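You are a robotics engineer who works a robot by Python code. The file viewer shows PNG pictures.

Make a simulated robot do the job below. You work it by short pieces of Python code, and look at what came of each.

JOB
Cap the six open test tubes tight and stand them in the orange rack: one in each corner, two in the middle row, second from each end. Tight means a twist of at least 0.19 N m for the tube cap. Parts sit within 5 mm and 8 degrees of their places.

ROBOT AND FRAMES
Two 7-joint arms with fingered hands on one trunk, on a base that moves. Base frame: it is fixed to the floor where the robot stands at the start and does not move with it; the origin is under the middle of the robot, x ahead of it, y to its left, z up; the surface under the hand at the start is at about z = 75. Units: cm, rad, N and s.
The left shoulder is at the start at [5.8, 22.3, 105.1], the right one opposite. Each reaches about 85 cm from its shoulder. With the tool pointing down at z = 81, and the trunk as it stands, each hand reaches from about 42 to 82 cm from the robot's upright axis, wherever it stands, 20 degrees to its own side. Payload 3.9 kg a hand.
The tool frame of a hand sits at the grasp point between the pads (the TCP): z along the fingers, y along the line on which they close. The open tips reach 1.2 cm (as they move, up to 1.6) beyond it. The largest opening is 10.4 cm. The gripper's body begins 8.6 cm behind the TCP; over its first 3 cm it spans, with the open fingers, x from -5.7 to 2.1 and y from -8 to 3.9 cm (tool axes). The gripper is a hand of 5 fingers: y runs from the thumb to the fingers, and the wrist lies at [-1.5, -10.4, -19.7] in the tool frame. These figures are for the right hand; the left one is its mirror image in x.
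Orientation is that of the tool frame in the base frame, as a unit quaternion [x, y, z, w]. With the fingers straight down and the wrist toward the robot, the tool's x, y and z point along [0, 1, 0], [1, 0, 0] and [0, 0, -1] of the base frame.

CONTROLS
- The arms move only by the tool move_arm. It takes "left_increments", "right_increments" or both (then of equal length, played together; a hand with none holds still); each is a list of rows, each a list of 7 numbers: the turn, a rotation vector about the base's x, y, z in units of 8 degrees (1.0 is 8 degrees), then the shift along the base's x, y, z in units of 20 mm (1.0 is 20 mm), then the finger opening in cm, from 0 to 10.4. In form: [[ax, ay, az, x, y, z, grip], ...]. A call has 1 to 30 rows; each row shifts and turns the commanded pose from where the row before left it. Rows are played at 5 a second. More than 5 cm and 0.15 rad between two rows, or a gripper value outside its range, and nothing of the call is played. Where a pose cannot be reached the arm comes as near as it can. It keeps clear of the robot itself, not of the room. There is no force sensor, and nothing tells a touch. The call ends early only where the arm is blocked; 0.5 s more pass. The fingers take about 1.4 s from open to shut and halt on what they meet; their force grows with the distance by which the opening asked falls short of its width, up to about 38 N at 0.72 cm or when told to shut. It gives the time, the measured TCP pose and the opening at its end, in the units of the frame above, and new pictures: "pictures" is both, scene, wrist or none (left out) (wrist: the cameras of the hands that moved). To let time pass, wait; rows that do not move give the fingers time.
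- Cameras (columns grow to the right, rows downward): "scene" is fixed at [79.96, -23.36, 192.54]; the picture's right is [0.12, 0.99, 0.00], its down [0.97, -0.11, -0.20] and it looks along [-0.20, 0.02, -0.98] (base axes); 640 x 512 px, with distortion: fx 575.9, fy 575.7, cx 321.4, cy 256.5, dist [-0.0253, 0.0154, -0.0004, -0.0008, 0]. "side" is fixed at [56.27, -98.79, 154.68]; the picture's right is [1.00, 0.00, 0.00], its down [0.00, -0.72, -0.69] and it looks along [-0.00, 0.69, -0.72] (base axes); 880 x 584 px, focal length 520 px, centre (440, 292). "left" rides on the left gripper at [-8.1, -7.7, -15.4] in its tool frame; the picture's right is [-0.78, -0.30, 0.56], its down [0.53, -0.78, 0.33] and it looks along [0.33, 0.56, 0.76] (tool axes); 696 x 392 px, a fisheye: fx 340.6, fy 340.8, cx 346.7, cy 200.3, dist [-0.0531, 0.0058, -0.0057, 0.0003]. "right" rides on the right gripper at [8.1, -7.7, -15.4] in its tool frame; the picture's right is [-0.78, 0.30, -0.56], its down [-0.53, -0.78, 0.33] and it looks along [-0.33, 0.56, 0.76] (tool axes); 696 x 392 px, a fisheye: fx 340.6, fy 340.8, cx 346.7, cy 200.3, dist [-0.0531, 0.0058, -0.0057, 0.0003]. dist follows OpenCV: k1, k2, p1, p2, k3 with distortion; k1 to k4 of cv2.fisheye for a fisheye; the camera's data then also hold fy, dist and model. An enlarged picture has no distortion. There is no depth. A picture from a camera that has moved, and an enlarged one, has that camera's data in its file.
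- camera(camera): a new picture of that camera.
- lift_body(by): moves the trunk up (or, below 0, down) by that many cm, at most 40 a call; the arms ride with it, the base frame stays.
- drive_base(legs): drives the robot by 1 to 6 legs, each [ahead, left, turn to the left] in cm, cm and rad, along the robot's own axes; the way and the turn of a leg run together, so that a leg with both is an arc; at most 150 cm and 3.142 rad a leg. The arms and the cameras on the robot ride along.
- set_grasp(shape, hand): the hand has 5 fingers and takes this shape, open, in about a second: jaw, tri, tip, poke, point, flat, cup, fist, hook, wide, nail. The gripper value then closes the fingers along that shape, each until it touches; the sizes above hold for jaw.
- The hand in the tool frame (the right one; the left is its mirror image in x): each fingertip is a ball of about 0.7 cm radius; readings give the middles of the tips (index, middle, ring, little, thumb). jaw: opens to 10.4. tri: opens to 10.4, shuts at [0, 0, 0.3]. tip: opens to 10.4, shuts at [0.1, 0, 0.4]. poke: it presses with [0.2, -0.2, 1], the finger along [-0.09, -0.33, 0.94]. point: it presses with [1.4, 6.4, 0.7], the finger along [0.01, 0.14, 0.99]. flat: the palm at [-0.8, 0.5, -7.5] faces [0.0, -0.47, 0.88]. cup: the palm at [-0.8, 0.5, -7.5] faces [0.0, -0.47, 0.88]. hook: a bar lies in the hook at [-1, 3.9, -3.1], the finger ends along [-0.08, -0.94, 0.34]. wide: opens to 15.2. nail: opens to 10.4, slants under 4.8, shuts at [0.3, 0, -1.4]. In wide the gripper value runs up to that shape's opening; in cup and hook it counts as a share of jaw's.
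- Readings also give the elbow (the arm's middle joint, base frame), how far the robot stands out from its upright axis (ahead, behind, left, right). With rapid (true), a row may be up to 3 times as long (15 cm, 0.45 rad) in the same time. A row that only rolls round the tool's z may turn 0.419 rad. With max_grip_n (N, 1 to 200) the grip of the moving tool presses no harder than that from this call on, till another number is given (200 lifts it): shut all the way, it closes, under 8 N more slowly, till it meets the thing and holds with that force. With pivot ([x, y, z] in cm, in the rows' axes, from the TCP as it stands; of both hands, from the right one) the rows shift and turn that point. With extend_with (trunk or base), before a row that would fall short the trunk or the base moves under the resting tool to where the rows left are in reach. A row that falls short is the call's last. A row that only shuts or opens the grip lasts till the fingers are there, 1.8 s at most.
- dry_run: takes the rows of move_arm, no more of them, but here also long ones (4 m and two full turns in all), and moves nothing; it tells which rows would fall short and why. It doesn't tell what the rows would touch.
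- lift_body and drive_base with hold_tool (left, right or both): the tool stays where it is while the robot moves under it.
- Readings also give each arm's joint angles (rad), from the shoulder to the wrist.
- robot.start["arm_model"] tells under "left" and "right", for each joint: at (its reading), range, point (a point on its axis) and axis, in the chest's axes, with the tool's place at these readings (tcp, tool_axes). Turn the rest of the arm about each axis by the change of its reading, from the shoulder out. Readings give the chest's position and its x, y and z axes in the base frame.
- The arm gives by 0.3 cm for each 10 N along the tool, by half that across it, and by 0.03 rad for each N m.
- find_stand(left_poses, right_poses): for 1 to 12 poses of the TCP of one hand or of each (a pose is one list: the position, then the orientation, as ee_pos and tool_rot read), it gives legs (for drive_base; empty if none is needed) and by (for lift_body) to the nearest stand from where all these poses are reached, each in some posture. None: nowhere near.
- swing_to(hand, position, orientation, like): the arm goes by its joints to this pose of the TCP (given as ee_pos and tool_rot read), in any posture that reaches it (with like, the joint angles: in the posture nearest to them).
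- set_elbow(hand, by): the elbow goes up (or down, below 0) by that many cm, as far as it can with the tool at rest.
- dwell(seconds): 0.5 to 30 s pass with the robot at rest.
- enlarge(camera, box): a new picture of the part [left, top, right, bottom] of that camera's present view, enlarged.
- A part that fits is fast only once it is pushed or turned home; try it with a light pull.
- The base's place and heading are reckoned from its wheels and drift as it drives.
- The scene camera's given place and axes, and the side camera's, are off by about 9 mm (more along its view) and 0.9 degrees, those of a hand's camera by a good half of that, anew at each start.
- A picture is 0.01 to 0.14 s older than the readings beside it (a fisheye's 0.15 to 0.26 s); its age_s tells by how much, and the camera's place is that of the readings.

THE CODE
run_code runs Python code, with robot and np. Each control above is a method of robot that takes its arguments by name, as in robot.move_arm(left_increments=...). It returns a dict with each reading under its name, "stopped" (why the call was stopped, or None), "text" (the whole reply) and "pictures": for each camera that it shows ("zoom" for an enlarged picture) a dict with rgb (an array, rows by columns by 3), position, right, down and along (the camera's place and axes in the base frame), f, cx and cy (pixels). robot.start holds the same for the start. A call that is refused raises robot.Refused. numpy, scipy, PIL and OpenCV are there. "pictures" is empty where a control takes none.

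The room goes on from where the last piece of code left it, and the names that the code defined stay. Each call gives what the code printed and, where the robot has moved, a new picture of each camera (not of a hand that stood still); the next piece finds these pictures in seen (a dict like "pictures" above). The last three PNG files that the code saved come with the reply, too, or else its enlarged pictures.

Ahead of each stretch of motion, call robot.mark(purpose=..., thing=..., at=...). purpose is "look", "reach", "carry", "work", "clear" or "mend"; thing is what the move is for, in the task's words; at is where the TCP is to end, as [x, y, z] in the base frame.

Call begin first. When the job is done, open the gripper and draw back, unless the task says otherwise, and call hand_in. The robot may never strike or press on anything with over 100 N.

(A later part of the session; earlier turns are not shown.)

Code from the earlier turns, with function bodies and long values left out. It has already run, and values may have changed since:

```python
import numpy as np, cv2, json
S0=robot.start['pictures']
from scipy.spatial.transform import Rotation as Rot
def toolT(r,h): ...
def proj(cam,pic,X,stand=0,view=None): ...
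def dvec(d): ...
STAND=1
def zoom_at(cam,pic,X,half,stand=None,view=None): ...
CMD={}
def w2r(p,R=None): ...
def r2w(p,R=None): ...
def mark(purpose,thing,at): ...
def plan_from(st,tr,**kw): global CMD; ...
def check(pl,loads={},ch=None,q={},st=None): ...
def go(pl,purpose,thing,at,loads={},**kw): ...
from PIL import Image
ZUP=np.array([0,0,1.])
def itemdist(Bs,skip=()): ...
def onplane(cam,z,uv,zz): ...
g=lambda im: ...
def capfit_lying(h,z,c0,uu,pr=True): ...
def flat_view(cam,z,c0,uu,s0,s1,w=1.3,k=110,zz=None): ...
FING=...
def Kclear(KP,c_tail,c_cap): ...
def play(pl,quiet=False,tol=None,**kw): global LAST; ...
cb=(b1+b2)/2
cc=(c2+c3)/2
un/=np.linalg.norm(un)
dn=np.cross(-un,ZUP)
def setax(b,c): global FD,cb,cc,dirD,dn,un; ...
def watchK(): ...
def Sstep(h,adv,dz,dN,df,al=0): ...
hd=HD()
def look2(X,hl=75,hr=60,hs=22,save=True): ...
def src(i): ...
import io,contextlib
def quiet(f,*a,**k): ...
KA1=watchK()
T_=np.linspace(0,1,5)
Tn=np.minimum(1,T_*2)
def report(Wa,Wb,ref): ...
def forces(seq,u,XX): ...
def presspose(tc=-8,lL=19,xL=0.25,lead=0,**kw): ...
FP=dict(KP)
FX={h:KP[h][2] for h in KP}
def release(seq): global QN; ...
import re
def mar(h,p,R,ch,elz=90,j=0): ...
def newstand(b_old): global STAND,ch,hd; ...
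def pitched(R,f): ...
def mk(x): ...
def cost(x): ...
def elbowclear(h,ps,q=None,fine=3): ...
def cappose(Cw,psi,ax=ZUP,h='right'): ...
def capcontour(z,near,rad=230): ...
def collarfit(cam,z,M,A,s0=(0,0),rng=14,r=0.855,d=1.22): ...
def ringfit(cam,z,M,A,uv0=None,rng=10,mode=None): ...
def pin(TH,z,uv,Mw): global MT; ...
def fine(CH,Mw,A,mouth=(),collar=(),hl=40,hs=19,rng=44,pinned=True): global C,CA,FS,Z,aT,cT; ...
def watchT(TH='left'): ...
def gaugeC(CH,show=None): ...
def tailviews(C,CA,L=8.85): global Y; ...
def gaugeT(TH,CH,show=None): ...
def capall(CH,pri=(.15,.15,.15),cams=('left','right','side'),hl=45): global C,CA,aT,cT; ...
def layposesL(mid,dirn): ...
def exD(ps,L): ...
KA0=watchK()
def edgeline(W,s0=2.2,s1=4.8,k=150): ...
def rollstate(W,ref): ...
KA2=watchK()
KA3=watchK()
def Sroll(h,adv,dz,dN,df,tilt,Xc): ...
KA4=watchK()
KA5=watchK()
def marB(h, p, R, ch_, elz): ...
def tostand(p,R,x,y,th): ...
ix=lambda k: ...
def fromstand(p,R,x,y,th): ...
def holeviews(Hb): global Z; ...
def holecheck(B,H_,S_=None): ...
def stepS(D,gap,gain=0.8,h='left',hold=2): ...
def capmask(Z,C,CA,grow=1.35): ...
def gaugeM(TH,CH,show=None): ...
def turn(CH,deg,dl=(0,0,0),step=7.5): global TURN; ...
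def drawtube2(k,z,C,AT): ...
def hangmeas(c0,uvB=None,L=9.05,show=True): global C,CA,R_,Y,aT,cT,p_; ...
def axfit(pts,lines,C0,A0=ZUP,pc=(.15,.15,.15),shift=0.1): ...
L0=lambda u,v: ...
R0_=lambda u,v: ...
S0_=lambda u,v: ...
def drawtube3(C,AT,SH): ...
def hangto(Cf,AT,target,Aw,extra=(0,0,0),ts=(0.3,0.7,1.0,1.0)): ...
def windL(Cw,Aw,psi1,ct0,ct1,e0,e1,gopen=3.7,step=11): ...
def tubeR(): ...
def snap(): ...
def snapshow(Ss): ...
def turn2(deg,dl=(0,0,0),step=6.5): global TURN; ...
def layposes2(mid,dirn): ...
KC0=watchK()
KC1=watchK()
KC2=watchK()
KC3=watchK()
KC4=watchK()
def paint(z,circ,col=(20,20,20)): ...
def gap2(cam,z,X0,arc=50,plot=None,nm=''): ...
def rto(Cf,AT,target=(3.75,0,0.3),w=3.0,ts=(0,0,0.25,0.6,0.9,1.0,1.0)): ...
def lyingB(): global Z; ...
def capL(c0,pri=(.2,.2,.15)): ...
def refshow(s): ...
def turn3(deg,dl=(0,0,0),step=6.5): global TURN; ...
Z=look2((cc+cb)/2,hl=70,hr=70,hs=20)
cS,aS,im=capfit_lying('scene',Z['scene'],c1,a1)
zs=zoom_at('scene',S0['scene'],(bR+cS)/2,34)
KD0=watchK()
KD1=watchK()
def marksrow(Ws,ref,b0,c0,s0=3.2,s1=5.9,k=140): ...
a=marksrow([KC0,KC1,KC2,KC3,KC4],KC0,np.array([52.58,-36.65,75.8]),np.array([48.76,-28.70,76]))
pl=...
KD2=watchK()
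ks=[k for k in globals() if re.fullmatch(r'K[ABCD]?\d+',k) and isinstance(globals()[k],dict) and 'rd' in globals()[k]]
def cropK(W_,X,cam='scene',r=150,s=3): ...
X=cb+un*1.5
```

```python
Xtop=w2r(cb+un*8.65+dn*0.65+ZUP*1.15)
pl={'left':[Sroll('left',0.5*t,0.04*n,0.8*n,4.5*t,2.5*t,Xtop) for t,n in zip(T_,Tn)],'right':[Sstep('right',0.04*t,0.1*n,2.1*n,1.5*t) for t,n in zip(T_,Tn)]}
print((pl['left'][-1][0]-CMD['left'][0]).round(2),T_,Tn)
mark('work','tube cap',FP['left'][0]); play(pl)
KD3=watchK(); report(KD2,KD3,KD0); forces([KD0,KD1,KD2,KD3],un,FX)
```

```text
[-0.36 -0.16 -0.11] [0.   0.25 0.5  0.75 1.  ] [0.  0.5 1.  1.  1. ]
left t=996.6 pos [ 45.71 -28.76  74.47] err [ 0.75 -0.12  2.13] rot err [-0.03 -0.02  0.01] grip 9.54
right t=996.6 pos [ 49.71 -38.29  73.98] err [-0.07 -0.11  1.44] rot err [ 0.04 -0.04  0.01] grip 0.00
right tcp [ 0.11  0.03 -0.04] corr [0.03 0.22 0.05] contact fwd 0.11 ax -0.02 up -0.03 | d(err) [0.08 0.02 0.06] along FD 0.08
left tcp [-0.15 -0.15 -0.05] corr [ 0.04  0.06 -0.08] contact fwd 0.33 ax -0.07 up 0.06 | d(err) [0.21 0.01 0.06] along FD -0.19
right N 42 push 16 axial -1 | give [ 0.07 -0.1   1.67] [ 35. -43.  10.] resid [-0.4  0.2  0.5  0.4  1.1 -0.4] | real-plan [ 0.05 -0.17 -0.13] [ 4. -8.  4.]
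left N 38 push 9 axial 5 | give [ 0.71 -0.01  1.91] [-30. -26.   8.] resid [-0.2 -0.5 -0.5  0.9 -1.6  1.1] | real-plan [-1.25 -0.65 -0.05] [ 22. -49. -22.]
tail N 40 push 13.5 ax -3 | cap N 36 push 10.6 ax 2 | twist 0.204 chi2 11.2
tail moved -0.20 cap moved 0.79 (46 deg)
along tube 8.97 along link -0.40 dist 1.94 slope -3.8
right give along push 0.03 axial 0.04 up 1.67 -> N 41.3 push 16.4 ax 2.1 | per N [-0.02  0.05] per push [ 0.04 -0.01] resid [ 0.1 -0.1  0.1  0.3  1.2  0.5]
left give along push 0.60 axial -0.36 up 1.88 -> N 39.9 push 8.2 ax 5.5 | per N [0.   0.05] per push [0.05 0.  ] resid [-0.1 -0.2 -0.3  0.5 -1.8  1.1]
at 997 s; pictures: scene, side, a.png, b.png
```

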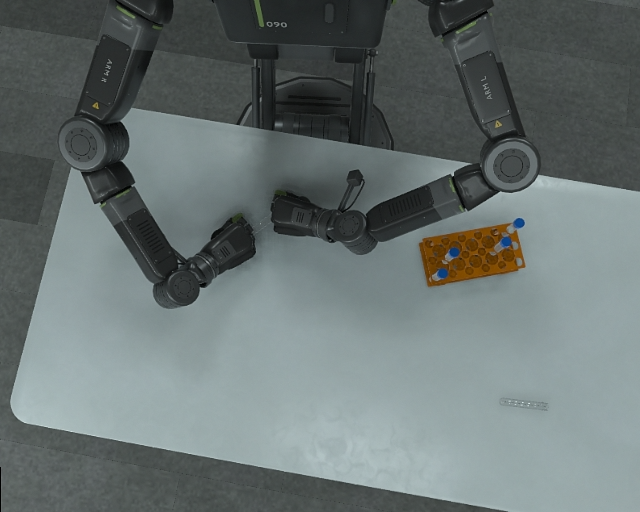

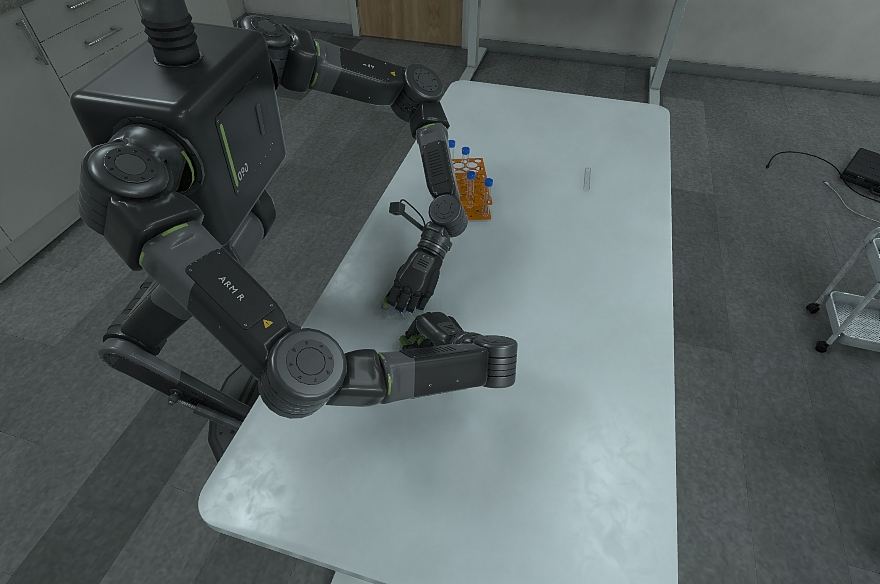

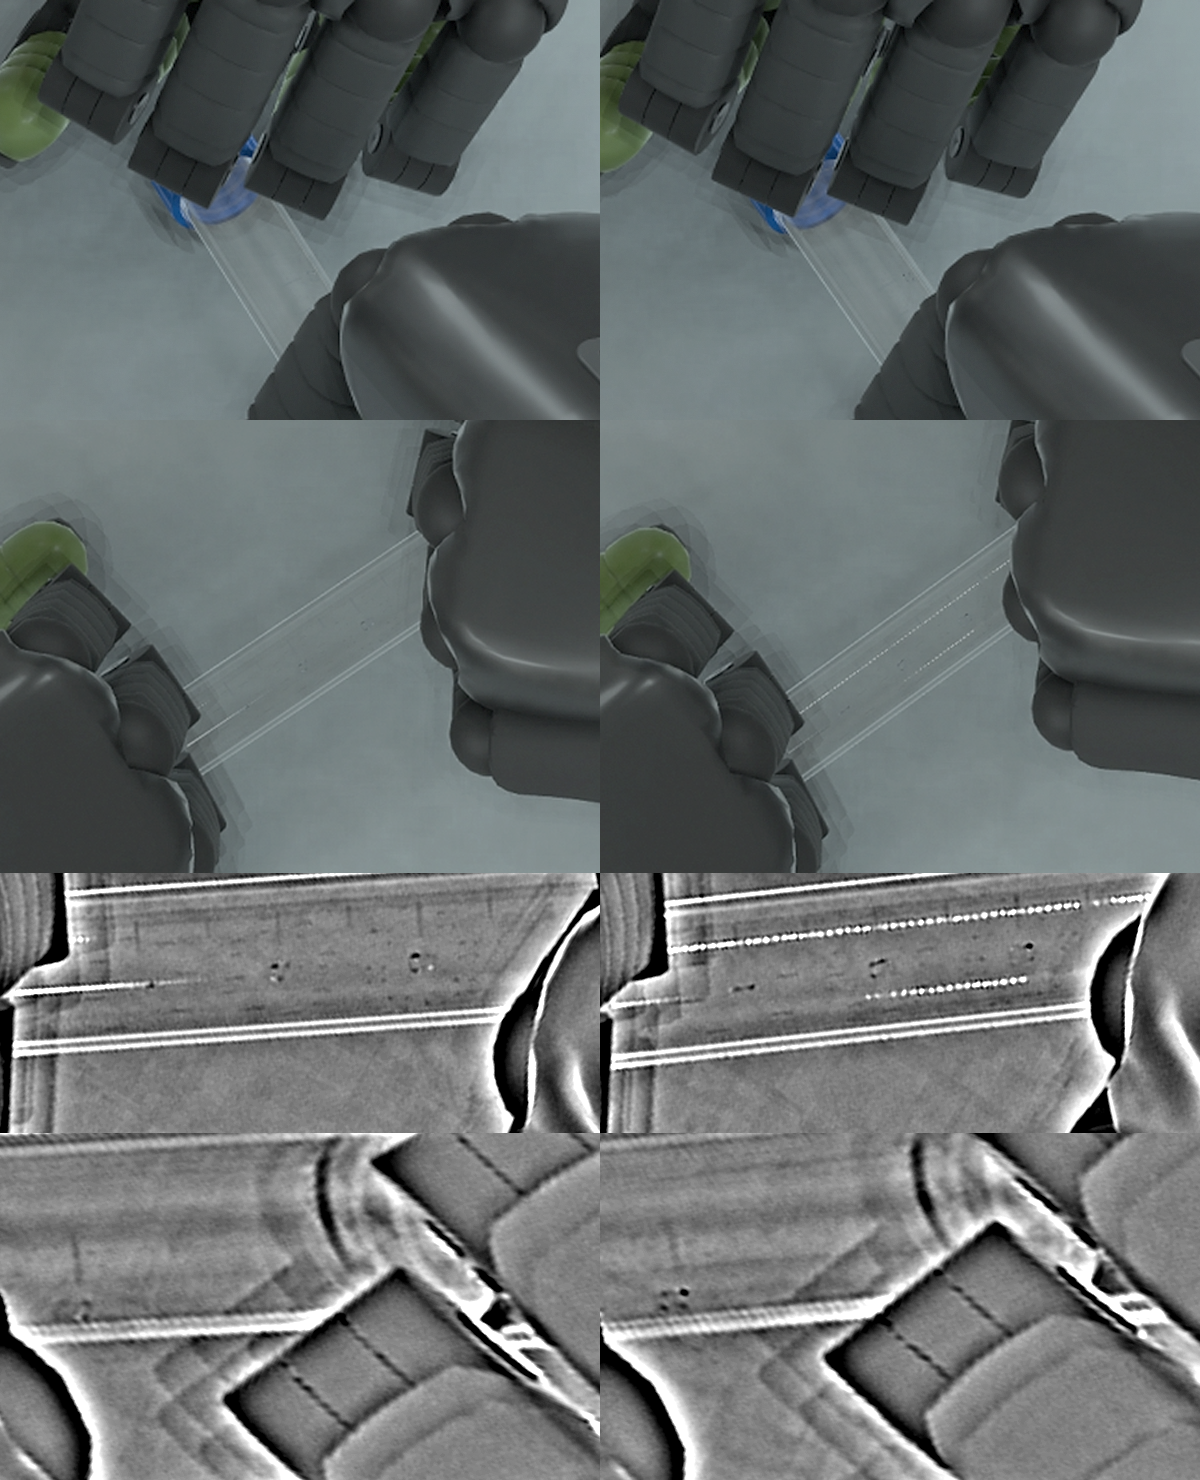

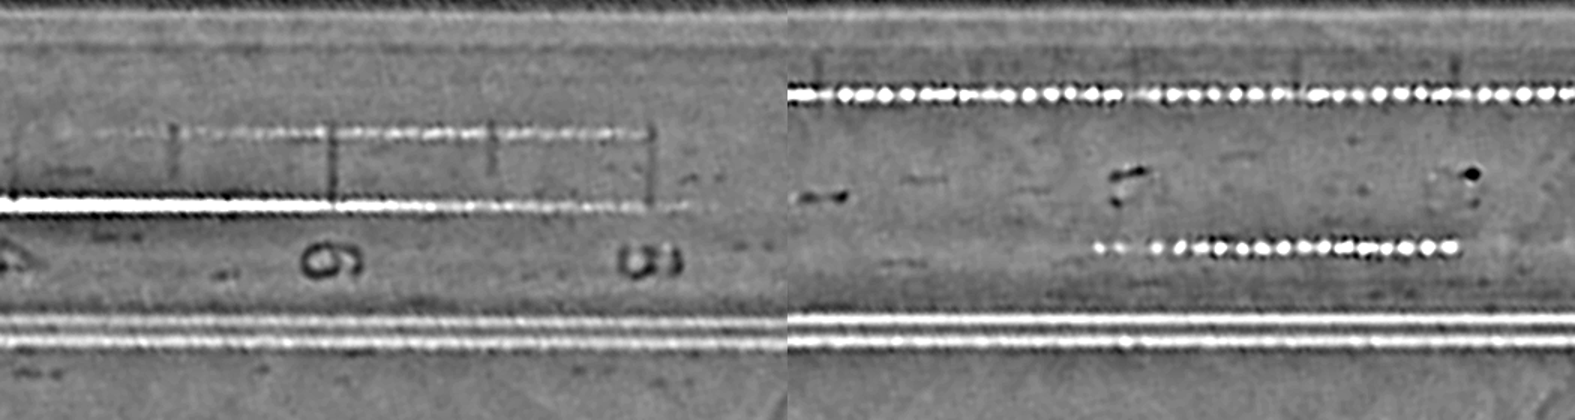

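```python
KPa={h:(*r2w(*toolT(KD3['rd'],h)),None) for h in('right','left')}; print(Kclear(KPa,cb+dn*-0.2,cc+dn*0.79+un*0.12+dn*0.1))
Xtop=w2r(cb+un*8.8+dn*0.9+ZUP*1.15)
pl={'left':[Sroll('left',0.5*t,0.05*n,1*n,3.5*t,1.5*t,Xtop) for t,n in zip(T_,Tn)],'right':[Sstep('right',0.0*t,0.08*n,1.7*n,0.5*t) for t,n in zip(T_,Tn)]}
print((pl['left'][-1][0]-CMD['left'][0]).round(2))
mark('work','tube cap',FP['left'][0]); play(pl)
KD4=watchK(); report(KD3,KD4,KD0); forces([KD0,KD1,KD2,KD3,KD4],un,FX)
```

```text
right table 0.76(43) i 1.69/7.04 m 0.13/6.37 r 0.11/7.00 l 1.35/8.33 th 2.63/7.36
  left table 1.17(43) i 1.40/1.05 m 0.41/0.20 r 0.40/0.82 l 1.27/2.12 th 1.68/1.43
  gap 3.92 (23,13)
[-0.4  -0.18 -0.09]
left t=997.6 pos [ 45.2  -28.93  74.4 ] err [ 0.64 -0.11  2.15] rot err [-0.03 -0.02  0.02] grip 9.54
right t=997.6 pos [ 49.86 -38.08  74.12] err [0.08 0.1  1.66] rot err [ 0.04 -0.04  0.01] grip 0.00
right tcp [0.25 0.14 0.01] corr [ 0.1  -0.07 -0.13] contact fwd 0.28 ax 0.02 up 0.01 | d(err) [0.25 0.14 0.09] along FD 0.28
left tcp [-0.42 -0.23 -0.09] corr [ 0.09 -0.06 -0.02] contact fwd 0.55 ax -0.05 up -0.02 | d(err) [-0.02 -0.05  0.  ] along FD 0.04
right N 46 push 12 axial 2 | give [0.22 0.11 1.89] [ 38. -44.   9.] resid [-0.3  0.1  0.6 -0.2  1.1 -0.2] | real-plan [0.2  0.04 0.01] [ 6. -7.  4.]
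left N 37 push 9 axial 6 | give [ 0.6  -0.    1.93] [-25. -25.  14.] resid [ 0.3 -0.3 -1.3  0.4 -2.5  0.2] | real-plan [-1.76 -0.82 -0.12] [ 40. -72. -20.]
tail N 44 push 11.3 ax -0 | cap N 34 push 9.3 ax 3 | twist 0.176 chi2 16.0
tail moved -0.51 cap moved 1.09 (64 deg)
along tube 9.32 along link -0.70 dist 1.90 slope -1.9
right give along push -0.25 axial 0.06 up 1.77 -> N 41.6 push 9.5 ax 2.5 | per N [-0.02  0.05] per push [ 0.04 -0.01] resid [-0.1 -0.   0.4 -0.5  1.6  0.1]
left give along push 0.56 axial -0.40 up 1.89 -> N 39.9 push 7.5 ax 4.6 | per N [0.01 0.05] per push [0.05 0.  ] resid [ 0.2 -0.2 -0.7  0.2 -3.   0.3]
at 998 s; pictures: scene, left, side, a.png, b.png
```

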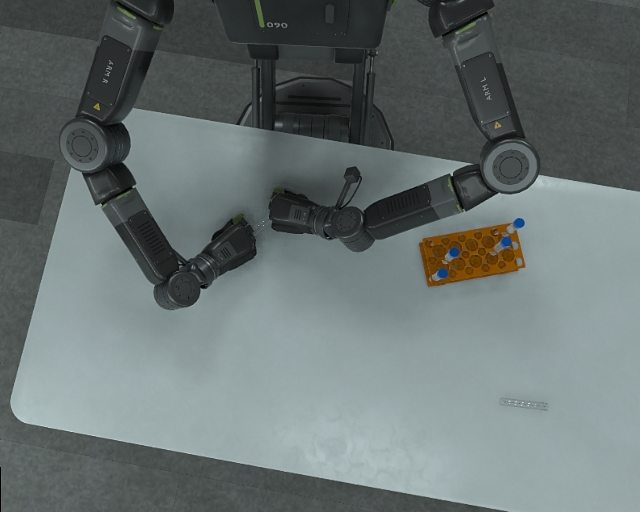

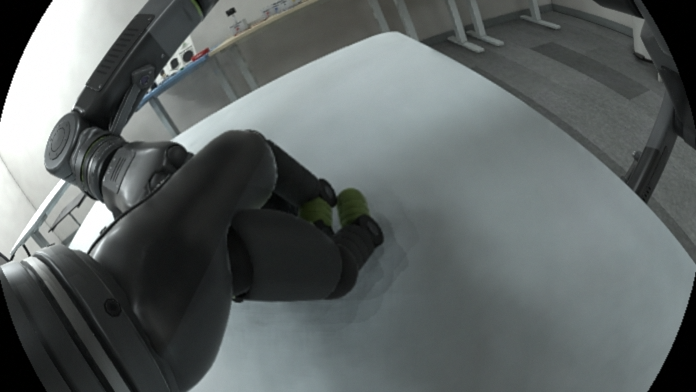

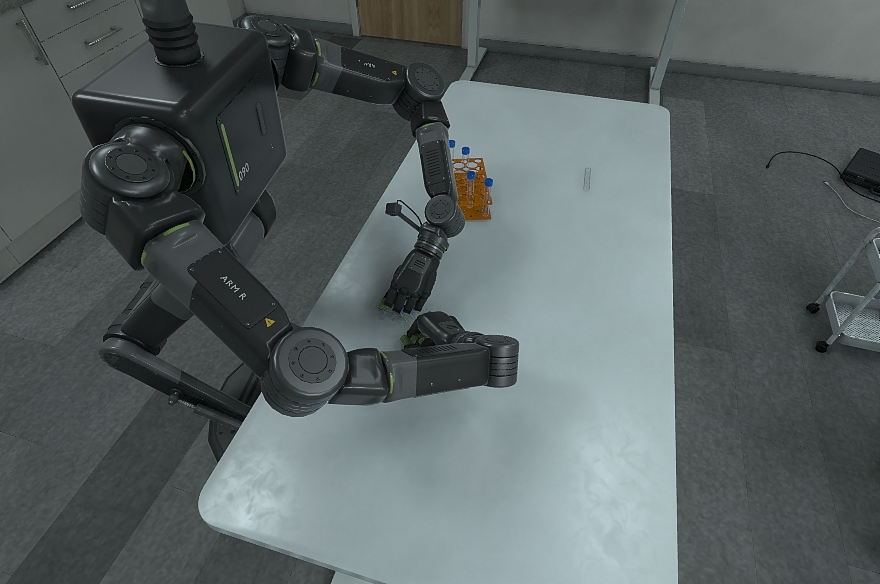

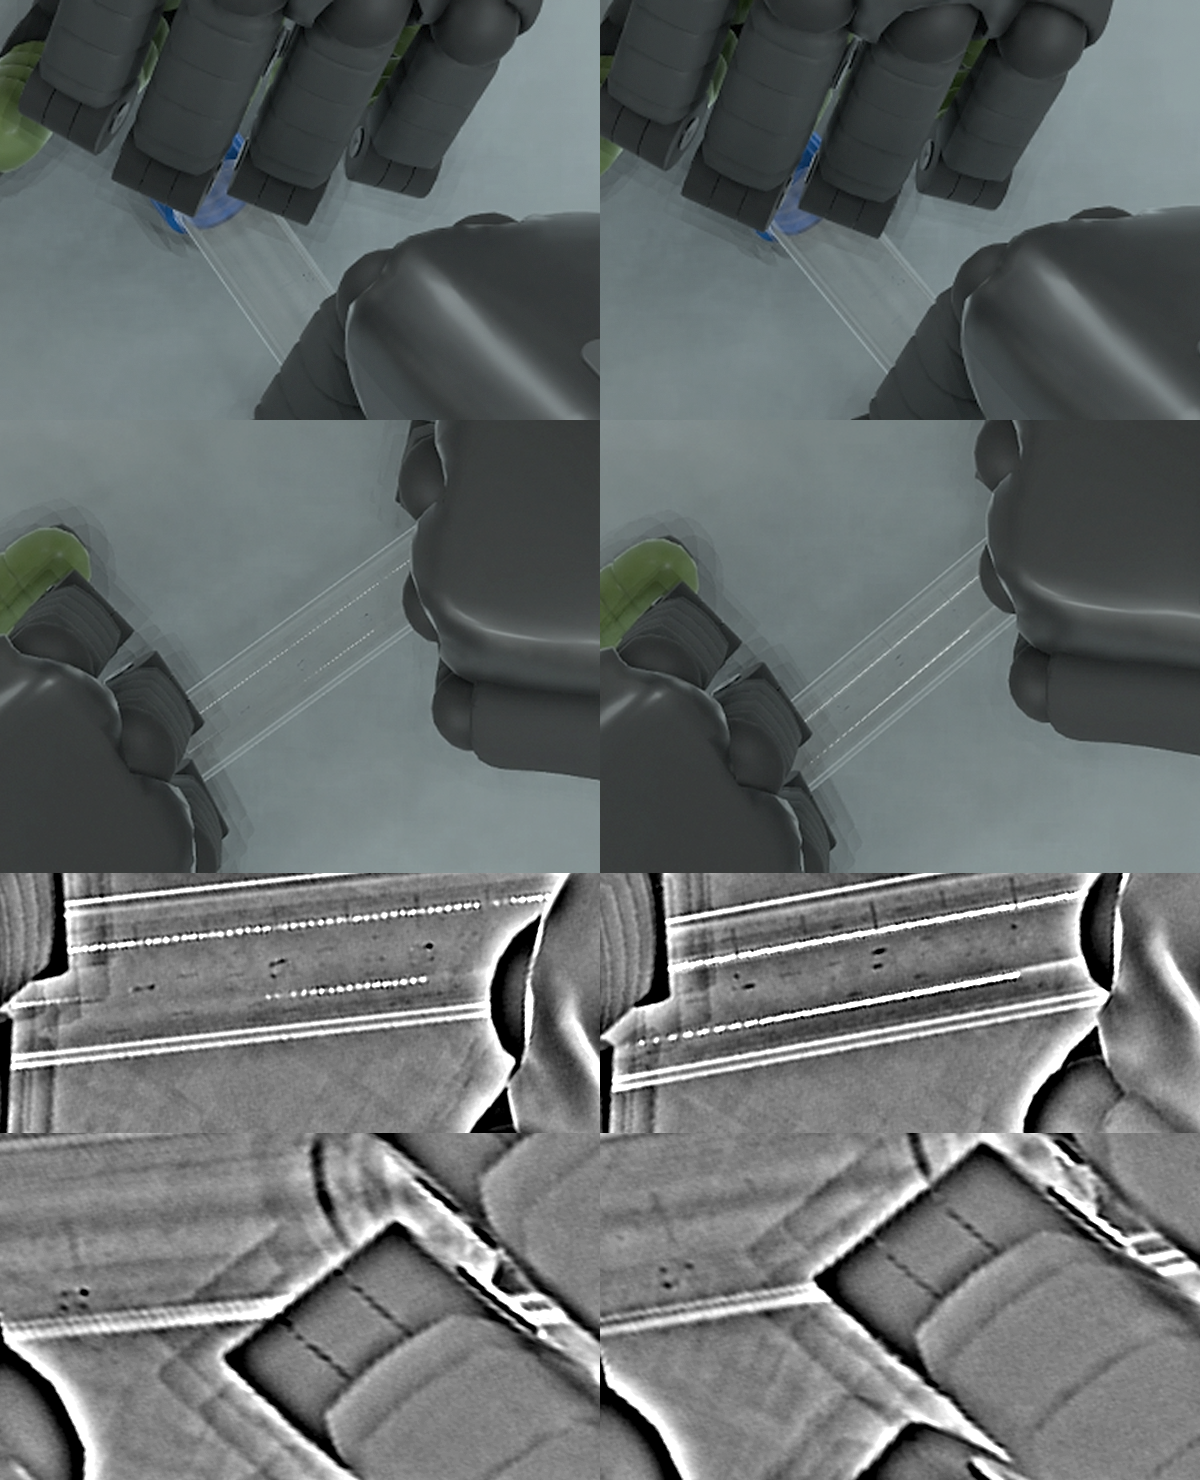

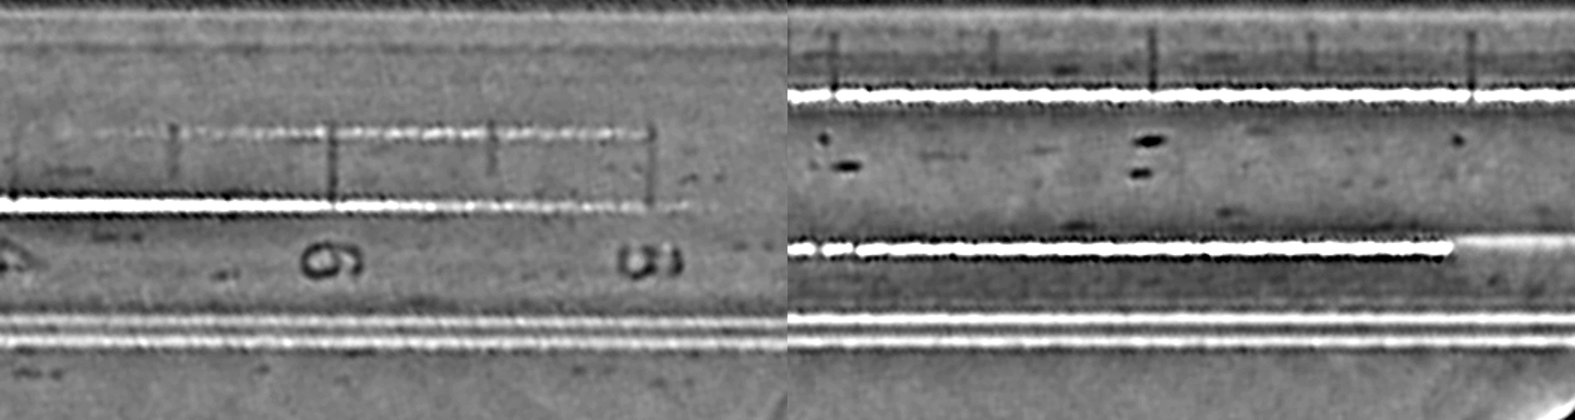

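```python
Image.fromarray(np.hstack([g(W_['scene']['rgb']) for W_ in(KA0,KA2,KA5)])).save('a.png'); print(FING)
```

```text
{'index': ((1.2, 2.75, -8.2), (0.78, 2.5, -3.48), (0.58, -0.02, -4.4), (0.48, -0.6, -5.83), 0.73), 'mid': ((-0.95, 3.2, -8.0), (-0.97, 2.8, -3.17), (-1.0, -0.05, -4.22), (-1.01, -0.72, -5.8), 0.76), 'ring': ((-3.0, 2.75, -8.4), (-2.72, 2.44, -3.72), (-2.56, -0.29, -4.75), (-2.5, -0.93, -6.3), 0.73), 'little': ((-4.8, 1.8, -8.6), (-4.2, 1.6, -4.45), (-3.87, -0.39, -5.28), (-3.66, -0.96, -6.65), 0.65)}
at 998 s; pictures: a.png
```

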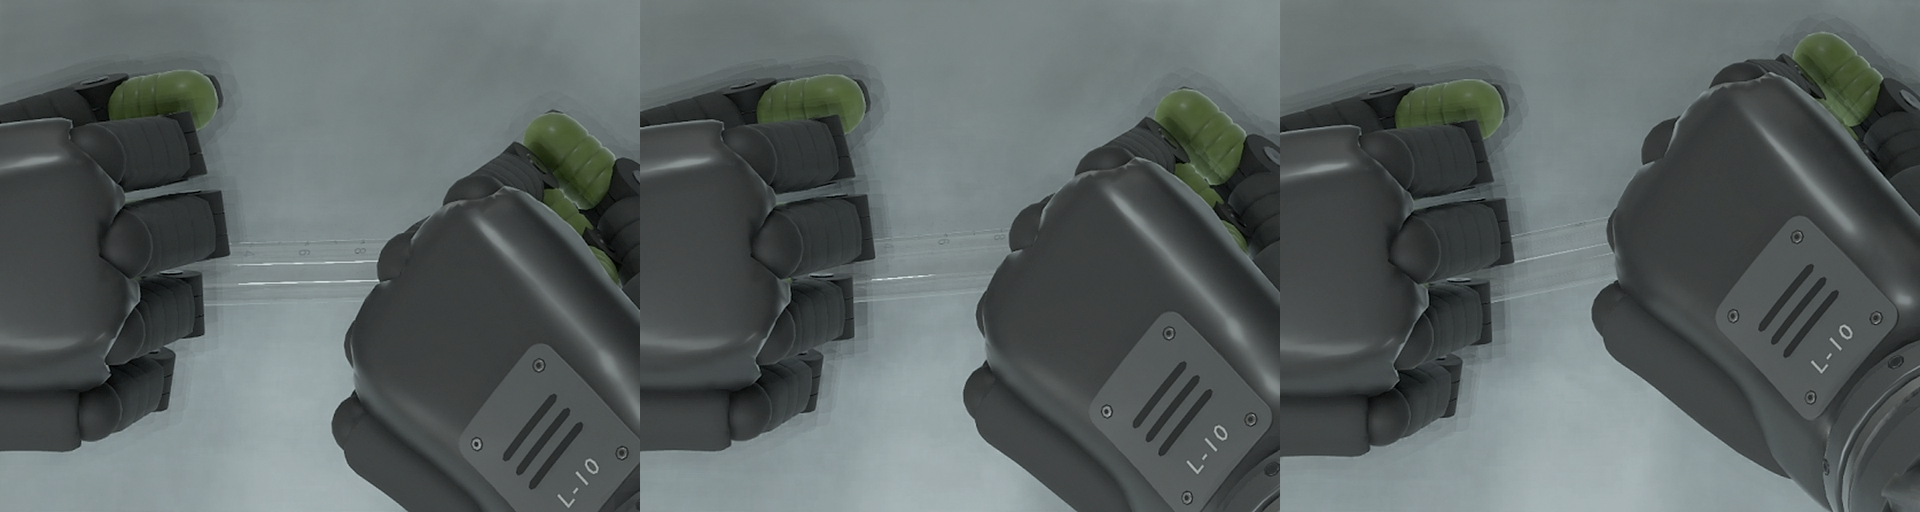

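```python
A_=onplane('scene',KA0['scene'],(245,273),75.84); B_=onplane('scene',KA0['scene'],(372,270),75.9); u=(B_-A_)*[1,1,0]; u/=np.linalg.norm(u); bE=A_-u*2.55; cE=bE+u*8.82; print(bE,cE)
a=marksrow([KA0,KA1,KA2,KA3,KA4,KA5],KA0,bE,cE,s0=3.0,s1=5.2,k=140); b=marksrow([KD0,KD1,KD2,KD3,KD4,KD4],KD0,cb.copy(),cc.copy(),s0=3.0,s1=5.2,k=140); Image.fromarray(np.vstack([a,b])).save('a.png')
sv=(cb.copy(),cc.copy()); FXs=dict(FX); setax(bE,cE); KPe=presspose(extra=8,lL=15,xL=0.5,lead=4); FXe={h:KPe[h][2] for h in KPe}
for n in range(2,7): forces([KA0,KA1,KA2,KA3,KA4,KA5][:n],un,FXe)
setax(*sv)
```

```text
[ 41.52 -50.99  75.84] [ 42.31 -42.21  75.84]
tail [ 41.52 -50.99] cap [ 42.31 -42.21] len 8.82 dir 84.9
right give along push 0.08 axial 0.21 up 1.63 -> N 37.5 push 6.9 ax 8.8 | per N [-0.    0.05] per push [ 0.03 -0.  ] resid [ 0.1  0.1  0.2 -2.2  3.6 -0.3]
left give along push 0.51 axial -0.39 up 2.08 -> N 32.3 push 3.1 ax 5.7 | per N [0.01 0.07] per push [0.09 0.01] resid [ 0.2  0.1 -0.  -0.  -0.6 -1. ]
right give along push 0.17 axial 0.16 up 1.63 -> N 37.5 push 9.7 ax 7.7 | per N [-0.    0.05] per push [ 0.03 -0.  ] resid [ 0.2  0.2  0.2 -2.5  3.5 -0.8]
left give along push 0.74 axial -0.38 up 2.04 -> N 31.8 push 5.5 ax 6.0 | per N [0.01 0.07] per push [0.09 0.01] resid [ 0.2 -0.1 -0.2 -0.8 -0.4 -0.8]
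right give along push 0.05 axial 0.16 up 1.63 -> N 37.1 push 5.8 ax 8.0 | per N [-0.    0.05] per push [ 0.03 -0.  ] resid [ 0.2  0.1  0.2 -2.6  3.4 -0.8]
left give along push 0.66 axial -0.32 up 2.14 -> N 34.4 push 4.4 ax 8.6 | per N [0.01 0.06] per push [0.09 0.01] resid [ 0.2 -0.3 -0.5 -1.8 -1.5 -0.7]
right give along push 0.07 axial 0.10 up 1.70 -> N 38.5 push 6.7 ax 6.8 | per N [-0.    0.05] per push [ 0.03 -0.  ] resid [ 0.1  0.1  0.2 -3.1  4.  -0.7]
left give along push 0.64 axial -0.38 up 2.22 -> N 36.4 push 3.3 ax 7.6 | per N [0.01 0.06] per push [0.09 0.01] resid [ 0.1 -0.5 -0.8 -2.1 -2.1 -0.4]
right give along push 0.12 axial 0.14 up 1.71 -> N 39.0 push 8.3 ax 7.8 | per N [-0.    0.05] per push [ 0.03 -0.  ] resid [ 0.2  0.2  0.2 -3.7  3.8 -1.6]
left give along push 0.71 axial -0.47 up 2.33 -> N 38.0 push 3.8 ax 6.0 | per N [0.01 0.06] per push [0.09 0.01] resid [ 0.3 -0.4 -0.9 -1.5 -3.8 -0.7]
tail [ 52.43 -36.91] cap [ 48.73 -28.86] len 8.86 dir 114.7
at 998 s; pictures: b.png, a.png
```

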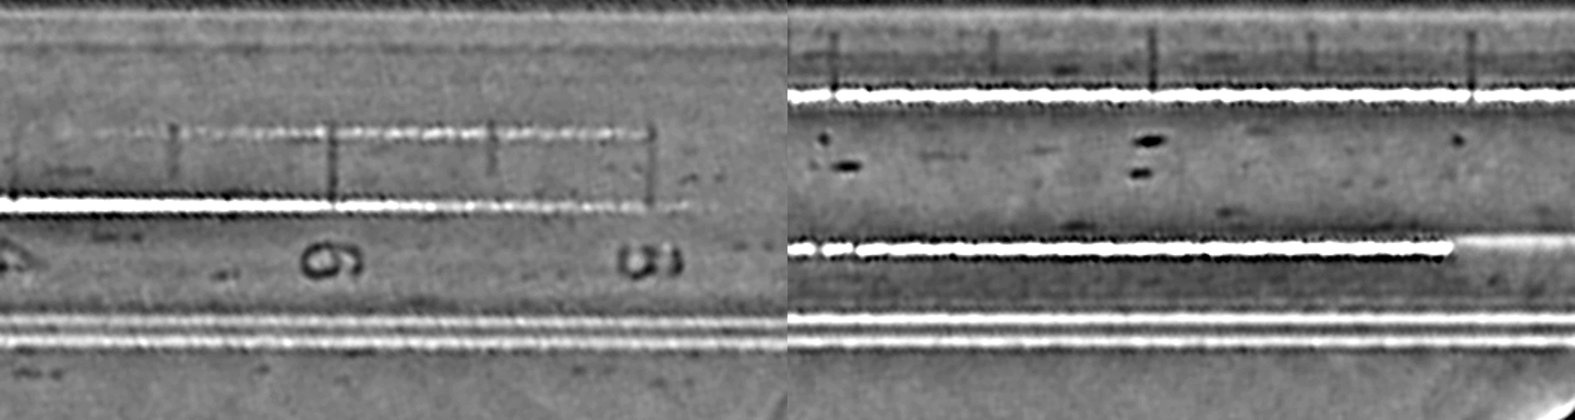

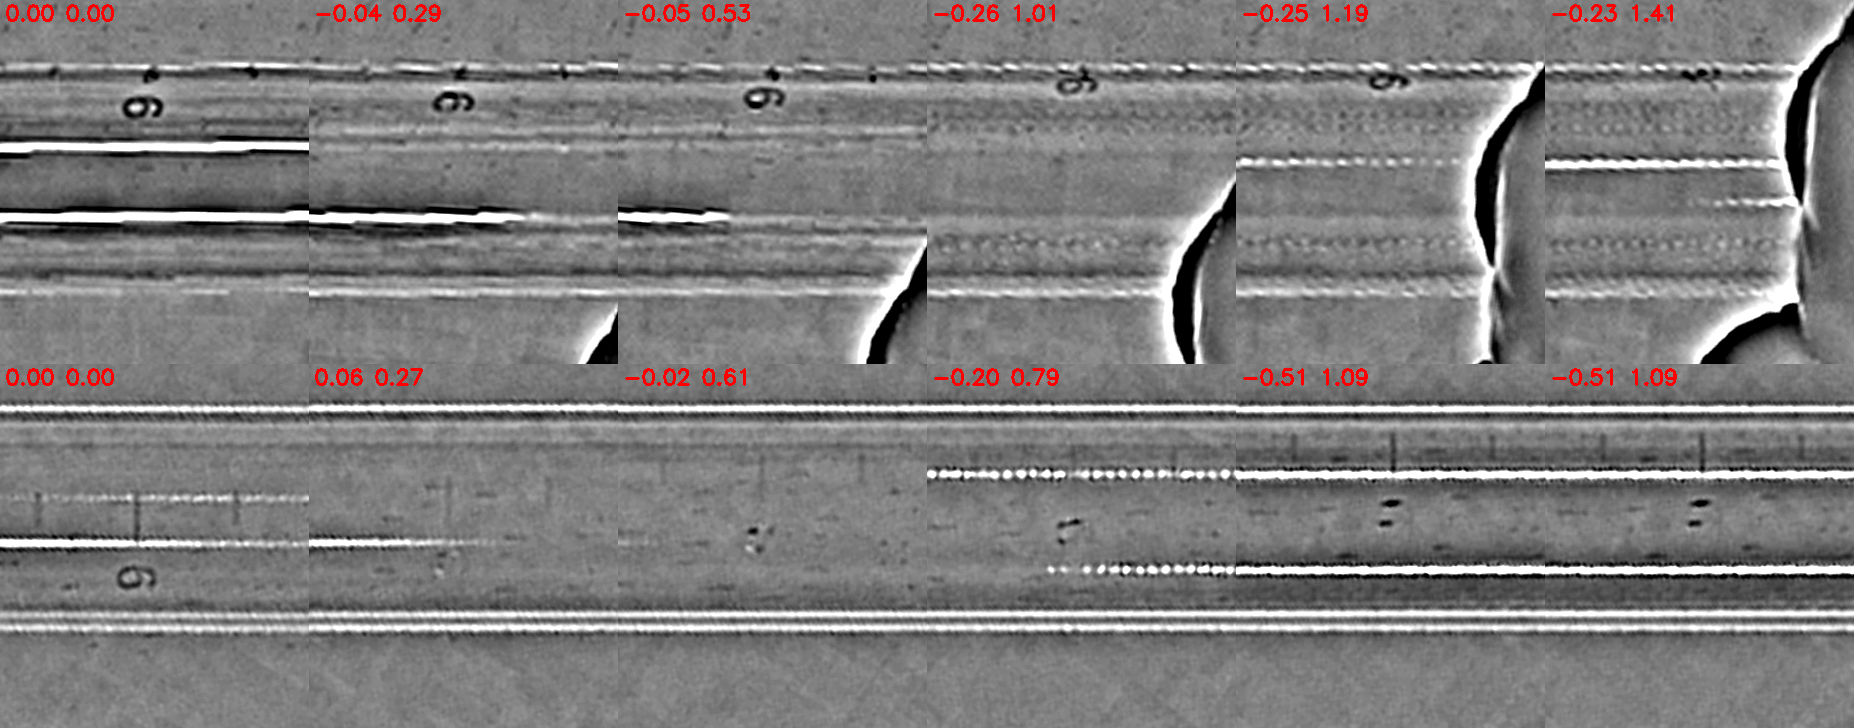

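```python
zB0=zs; Zb0=dict(Z); cb0,cc0=cb.copy(),cc.copy(); cS0=cS.copy()
tm,cm=rollstate(KD4,KD0); p1=release(None); setax(cb+dn*(tm-0.03)+un*0.08,cc+dn*(cm+0.03))
st={h:p1[h][-1][:2] for h in p1}
p2=plan_from(st,{'left':[(st['left'][0]+ZUP*1.5+dvec(hd+95)*4.5,st['left'][1],0.0,3)],'right':[(st['right'][0]+ZUP*0.7,st['right'][1],0.0,3)]},sm=1.2,stretch=False)
pl={h:p1[h]+p2[h][1:] for h in p1}; Bs=check(pl); itemdist(Bs)
go(pl,'clear','tube cap',pl['left'][-1][0])
Z=look2(cc-un*1.5,hl=70,hr=70,hs=20); cS,aS,im=capfit_lying('scene',Z['scene'],cc,un); c2,a2,i2=capfit_lying('side',Z['side'],cc,un)
```

```text
tail moved -0.51 cap moved 1.09 (64 deg)
tail [ 52.89 -36.61] cap [ 47.71 -29.33] len 8.94 dir 125.4
left: arm-table 6.6 hand-table -1.0 rack 7.5(row 1) joint margin 0.53(j5) maxdq 0.05 ikerr 0.000 end q [ 1.27  0.67 -1.81  1.78  2.34 -0.65 -1.16] elbow [ 49.  17. 104.]
right: arm-table 5.5 hand-table -0.7 rack 33.7(row 0) joint margin 0.34(j6) maxdq 0.03 ikerr 0.000 end q [ 1.11  0.52 -1.42  1.11  2.22 -1.66 -1.55] elbow [ 38. -61.  99.]
left-right clearance [3.8 3.9 3.9 4.  4.  4.  4.  3.9 4.5 5.9 7.3 8.1 8.1]
left to loose parts 38.5 (row 12)
right to loose parts 56.8 (row 0)
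rows 12 | every row is in reach
left t=1000.6 pos [ 45.58 -24.52  78.31] err [ 0.1  -0.18  0.33] rot err [-0. -0. -0.] grip 9.54
right t=1000.6 pos [ 50.   -38.04  76.76] err [-0.01  0.04 -0.08] rot err [-0.  0.  0.] grip 0.00
scene cap [ 47.66 -29.25  75.99] dir 124.4 cost 3.1
side cap [ 47.66 -29.25  75.99] dir 125.8 cost 11.2
at 1001 s; pictures: scene, right, left, side, a.png, b.png
```

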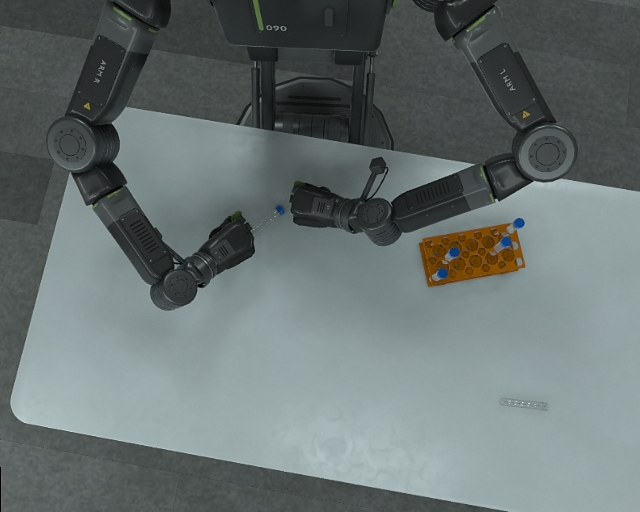

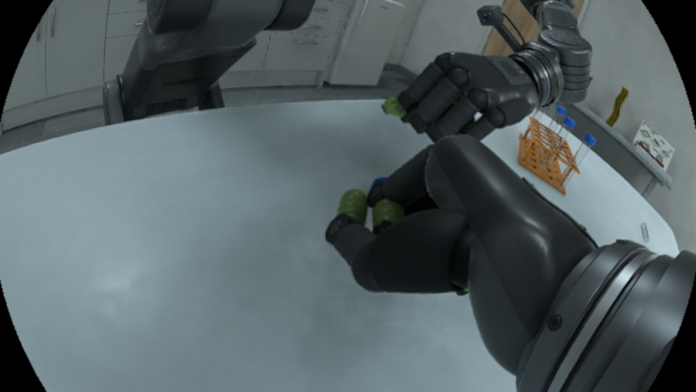

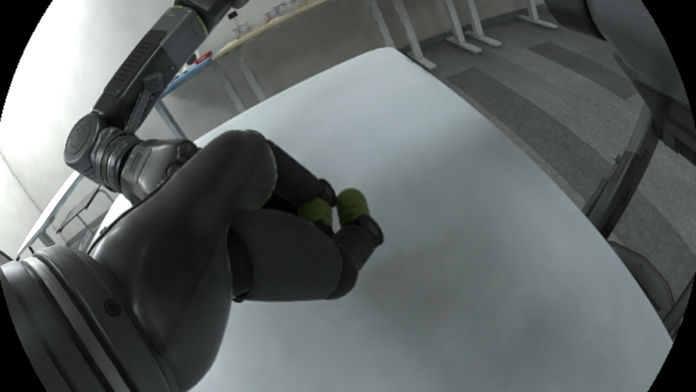

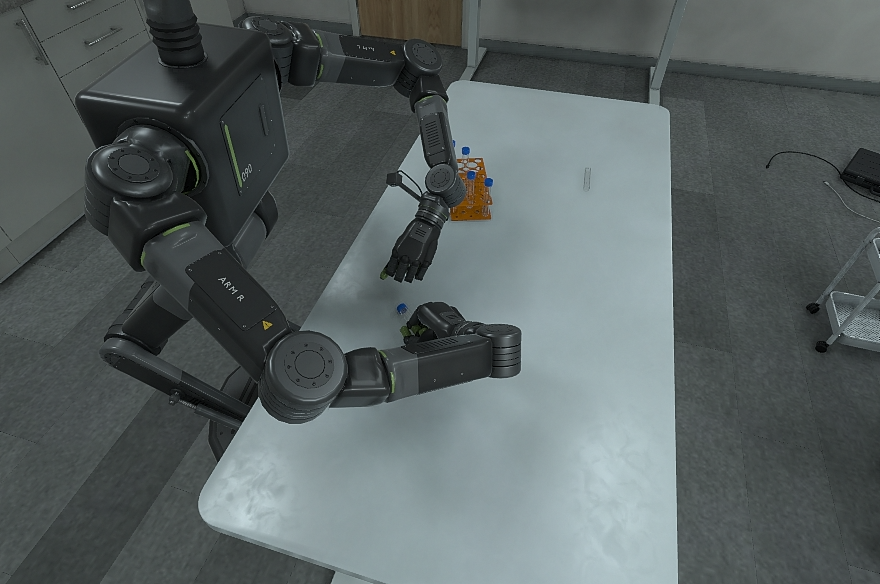

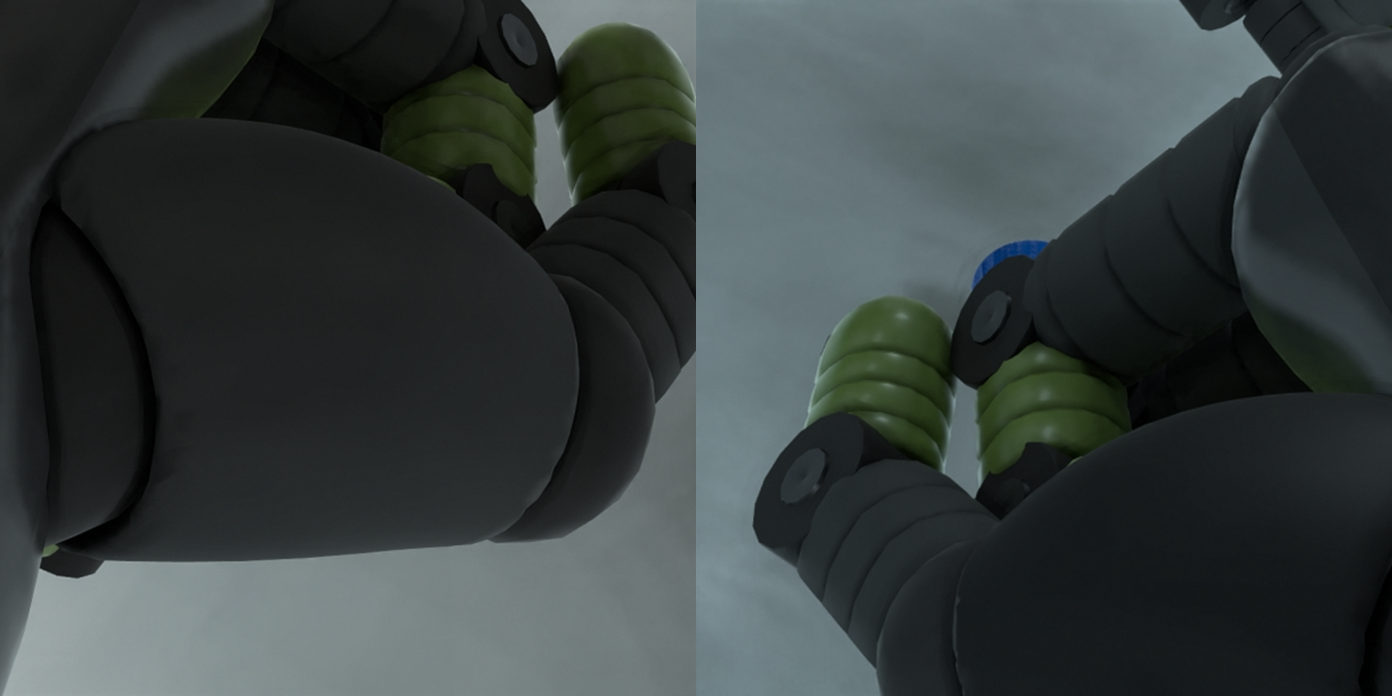

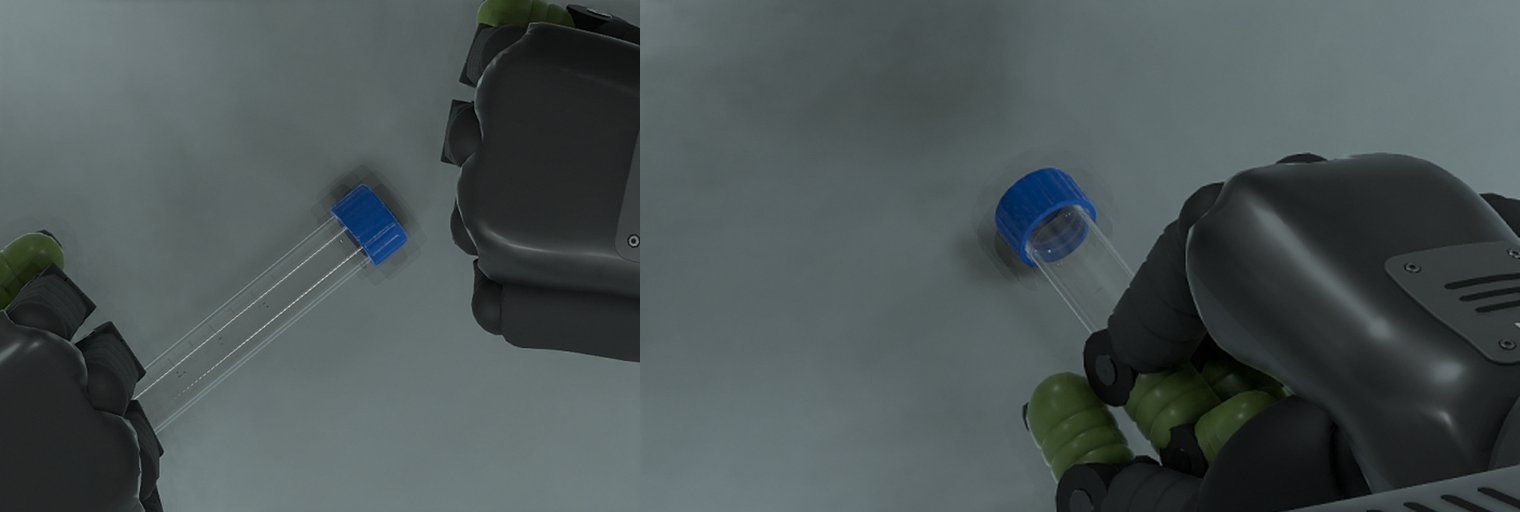

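```python
def unroll(cam,z,c,a,r,s0,s1,th0=-80,th1=80,k=200,kth=4):
    up=ZUP-a*(a@ZUP); up/=np.linalg.norm(up); sd=np.cross(-a,up); th=np.radians(np.arange(th1,th0,-1/kth)); ss=np.arange(s0,s1,1/k)
    Pn=c+ss[None,:,None]*a+r*(np.cos(th)[:,None,None]*up+np.sin(th)[:,None,None]*sd); uv=proj(cam,z,Pn.reshape(-1,3),STAND).reshape(len(th),len(ss),2).astype(np.float32)
    return cv2.remap(z['rgb'],uv[...,0],uv[...,1],cv2.INTER_CUBIC)
def hp(im,s=14,gain=9):
    f=im.astype(float).mean(2); f=f-cv2.GaussianBlur(f,(0,0),s); return np.clip(128+gain*f,0,255).astype(np.uint8)
def axis3(d): a=dvec(d)*8.8+ZUP*0.2; return a/np.linalg.norm(a)
zB1=zoom_at('scene',S0['scene'],cS-dvec(125)*2.0,22); zB2=zoom_at('scene',S0['scene'],cS-dvec(125)*0.3,11); sB2=zoom_at('side',S0['side'],cS,14)
rows=[]
for z,c,d in((Zb0['scene'],cS0,114.2),(zB0,cS0,114.2),(zB1,cS,125.1)):
    a=axis3(d); rows.append(np.hstack([hp(unroll('scene',z,c,a,0.775,-5.3,-0.7,k=200,kth=2.5)),hp(unroll('scene',z,c,a,0.982,-1.2,0.8,k=400,kth=2.5))]))
Image.fromarray(np.vstack(rows)).save('a.png'); Image.fromarray(np.hstack([g(zB2['rgb']),g(sB2['rgb'])[36:548]])).save('b.png')
```

```text
at 1001 s; pictures: a.png, b.png
```

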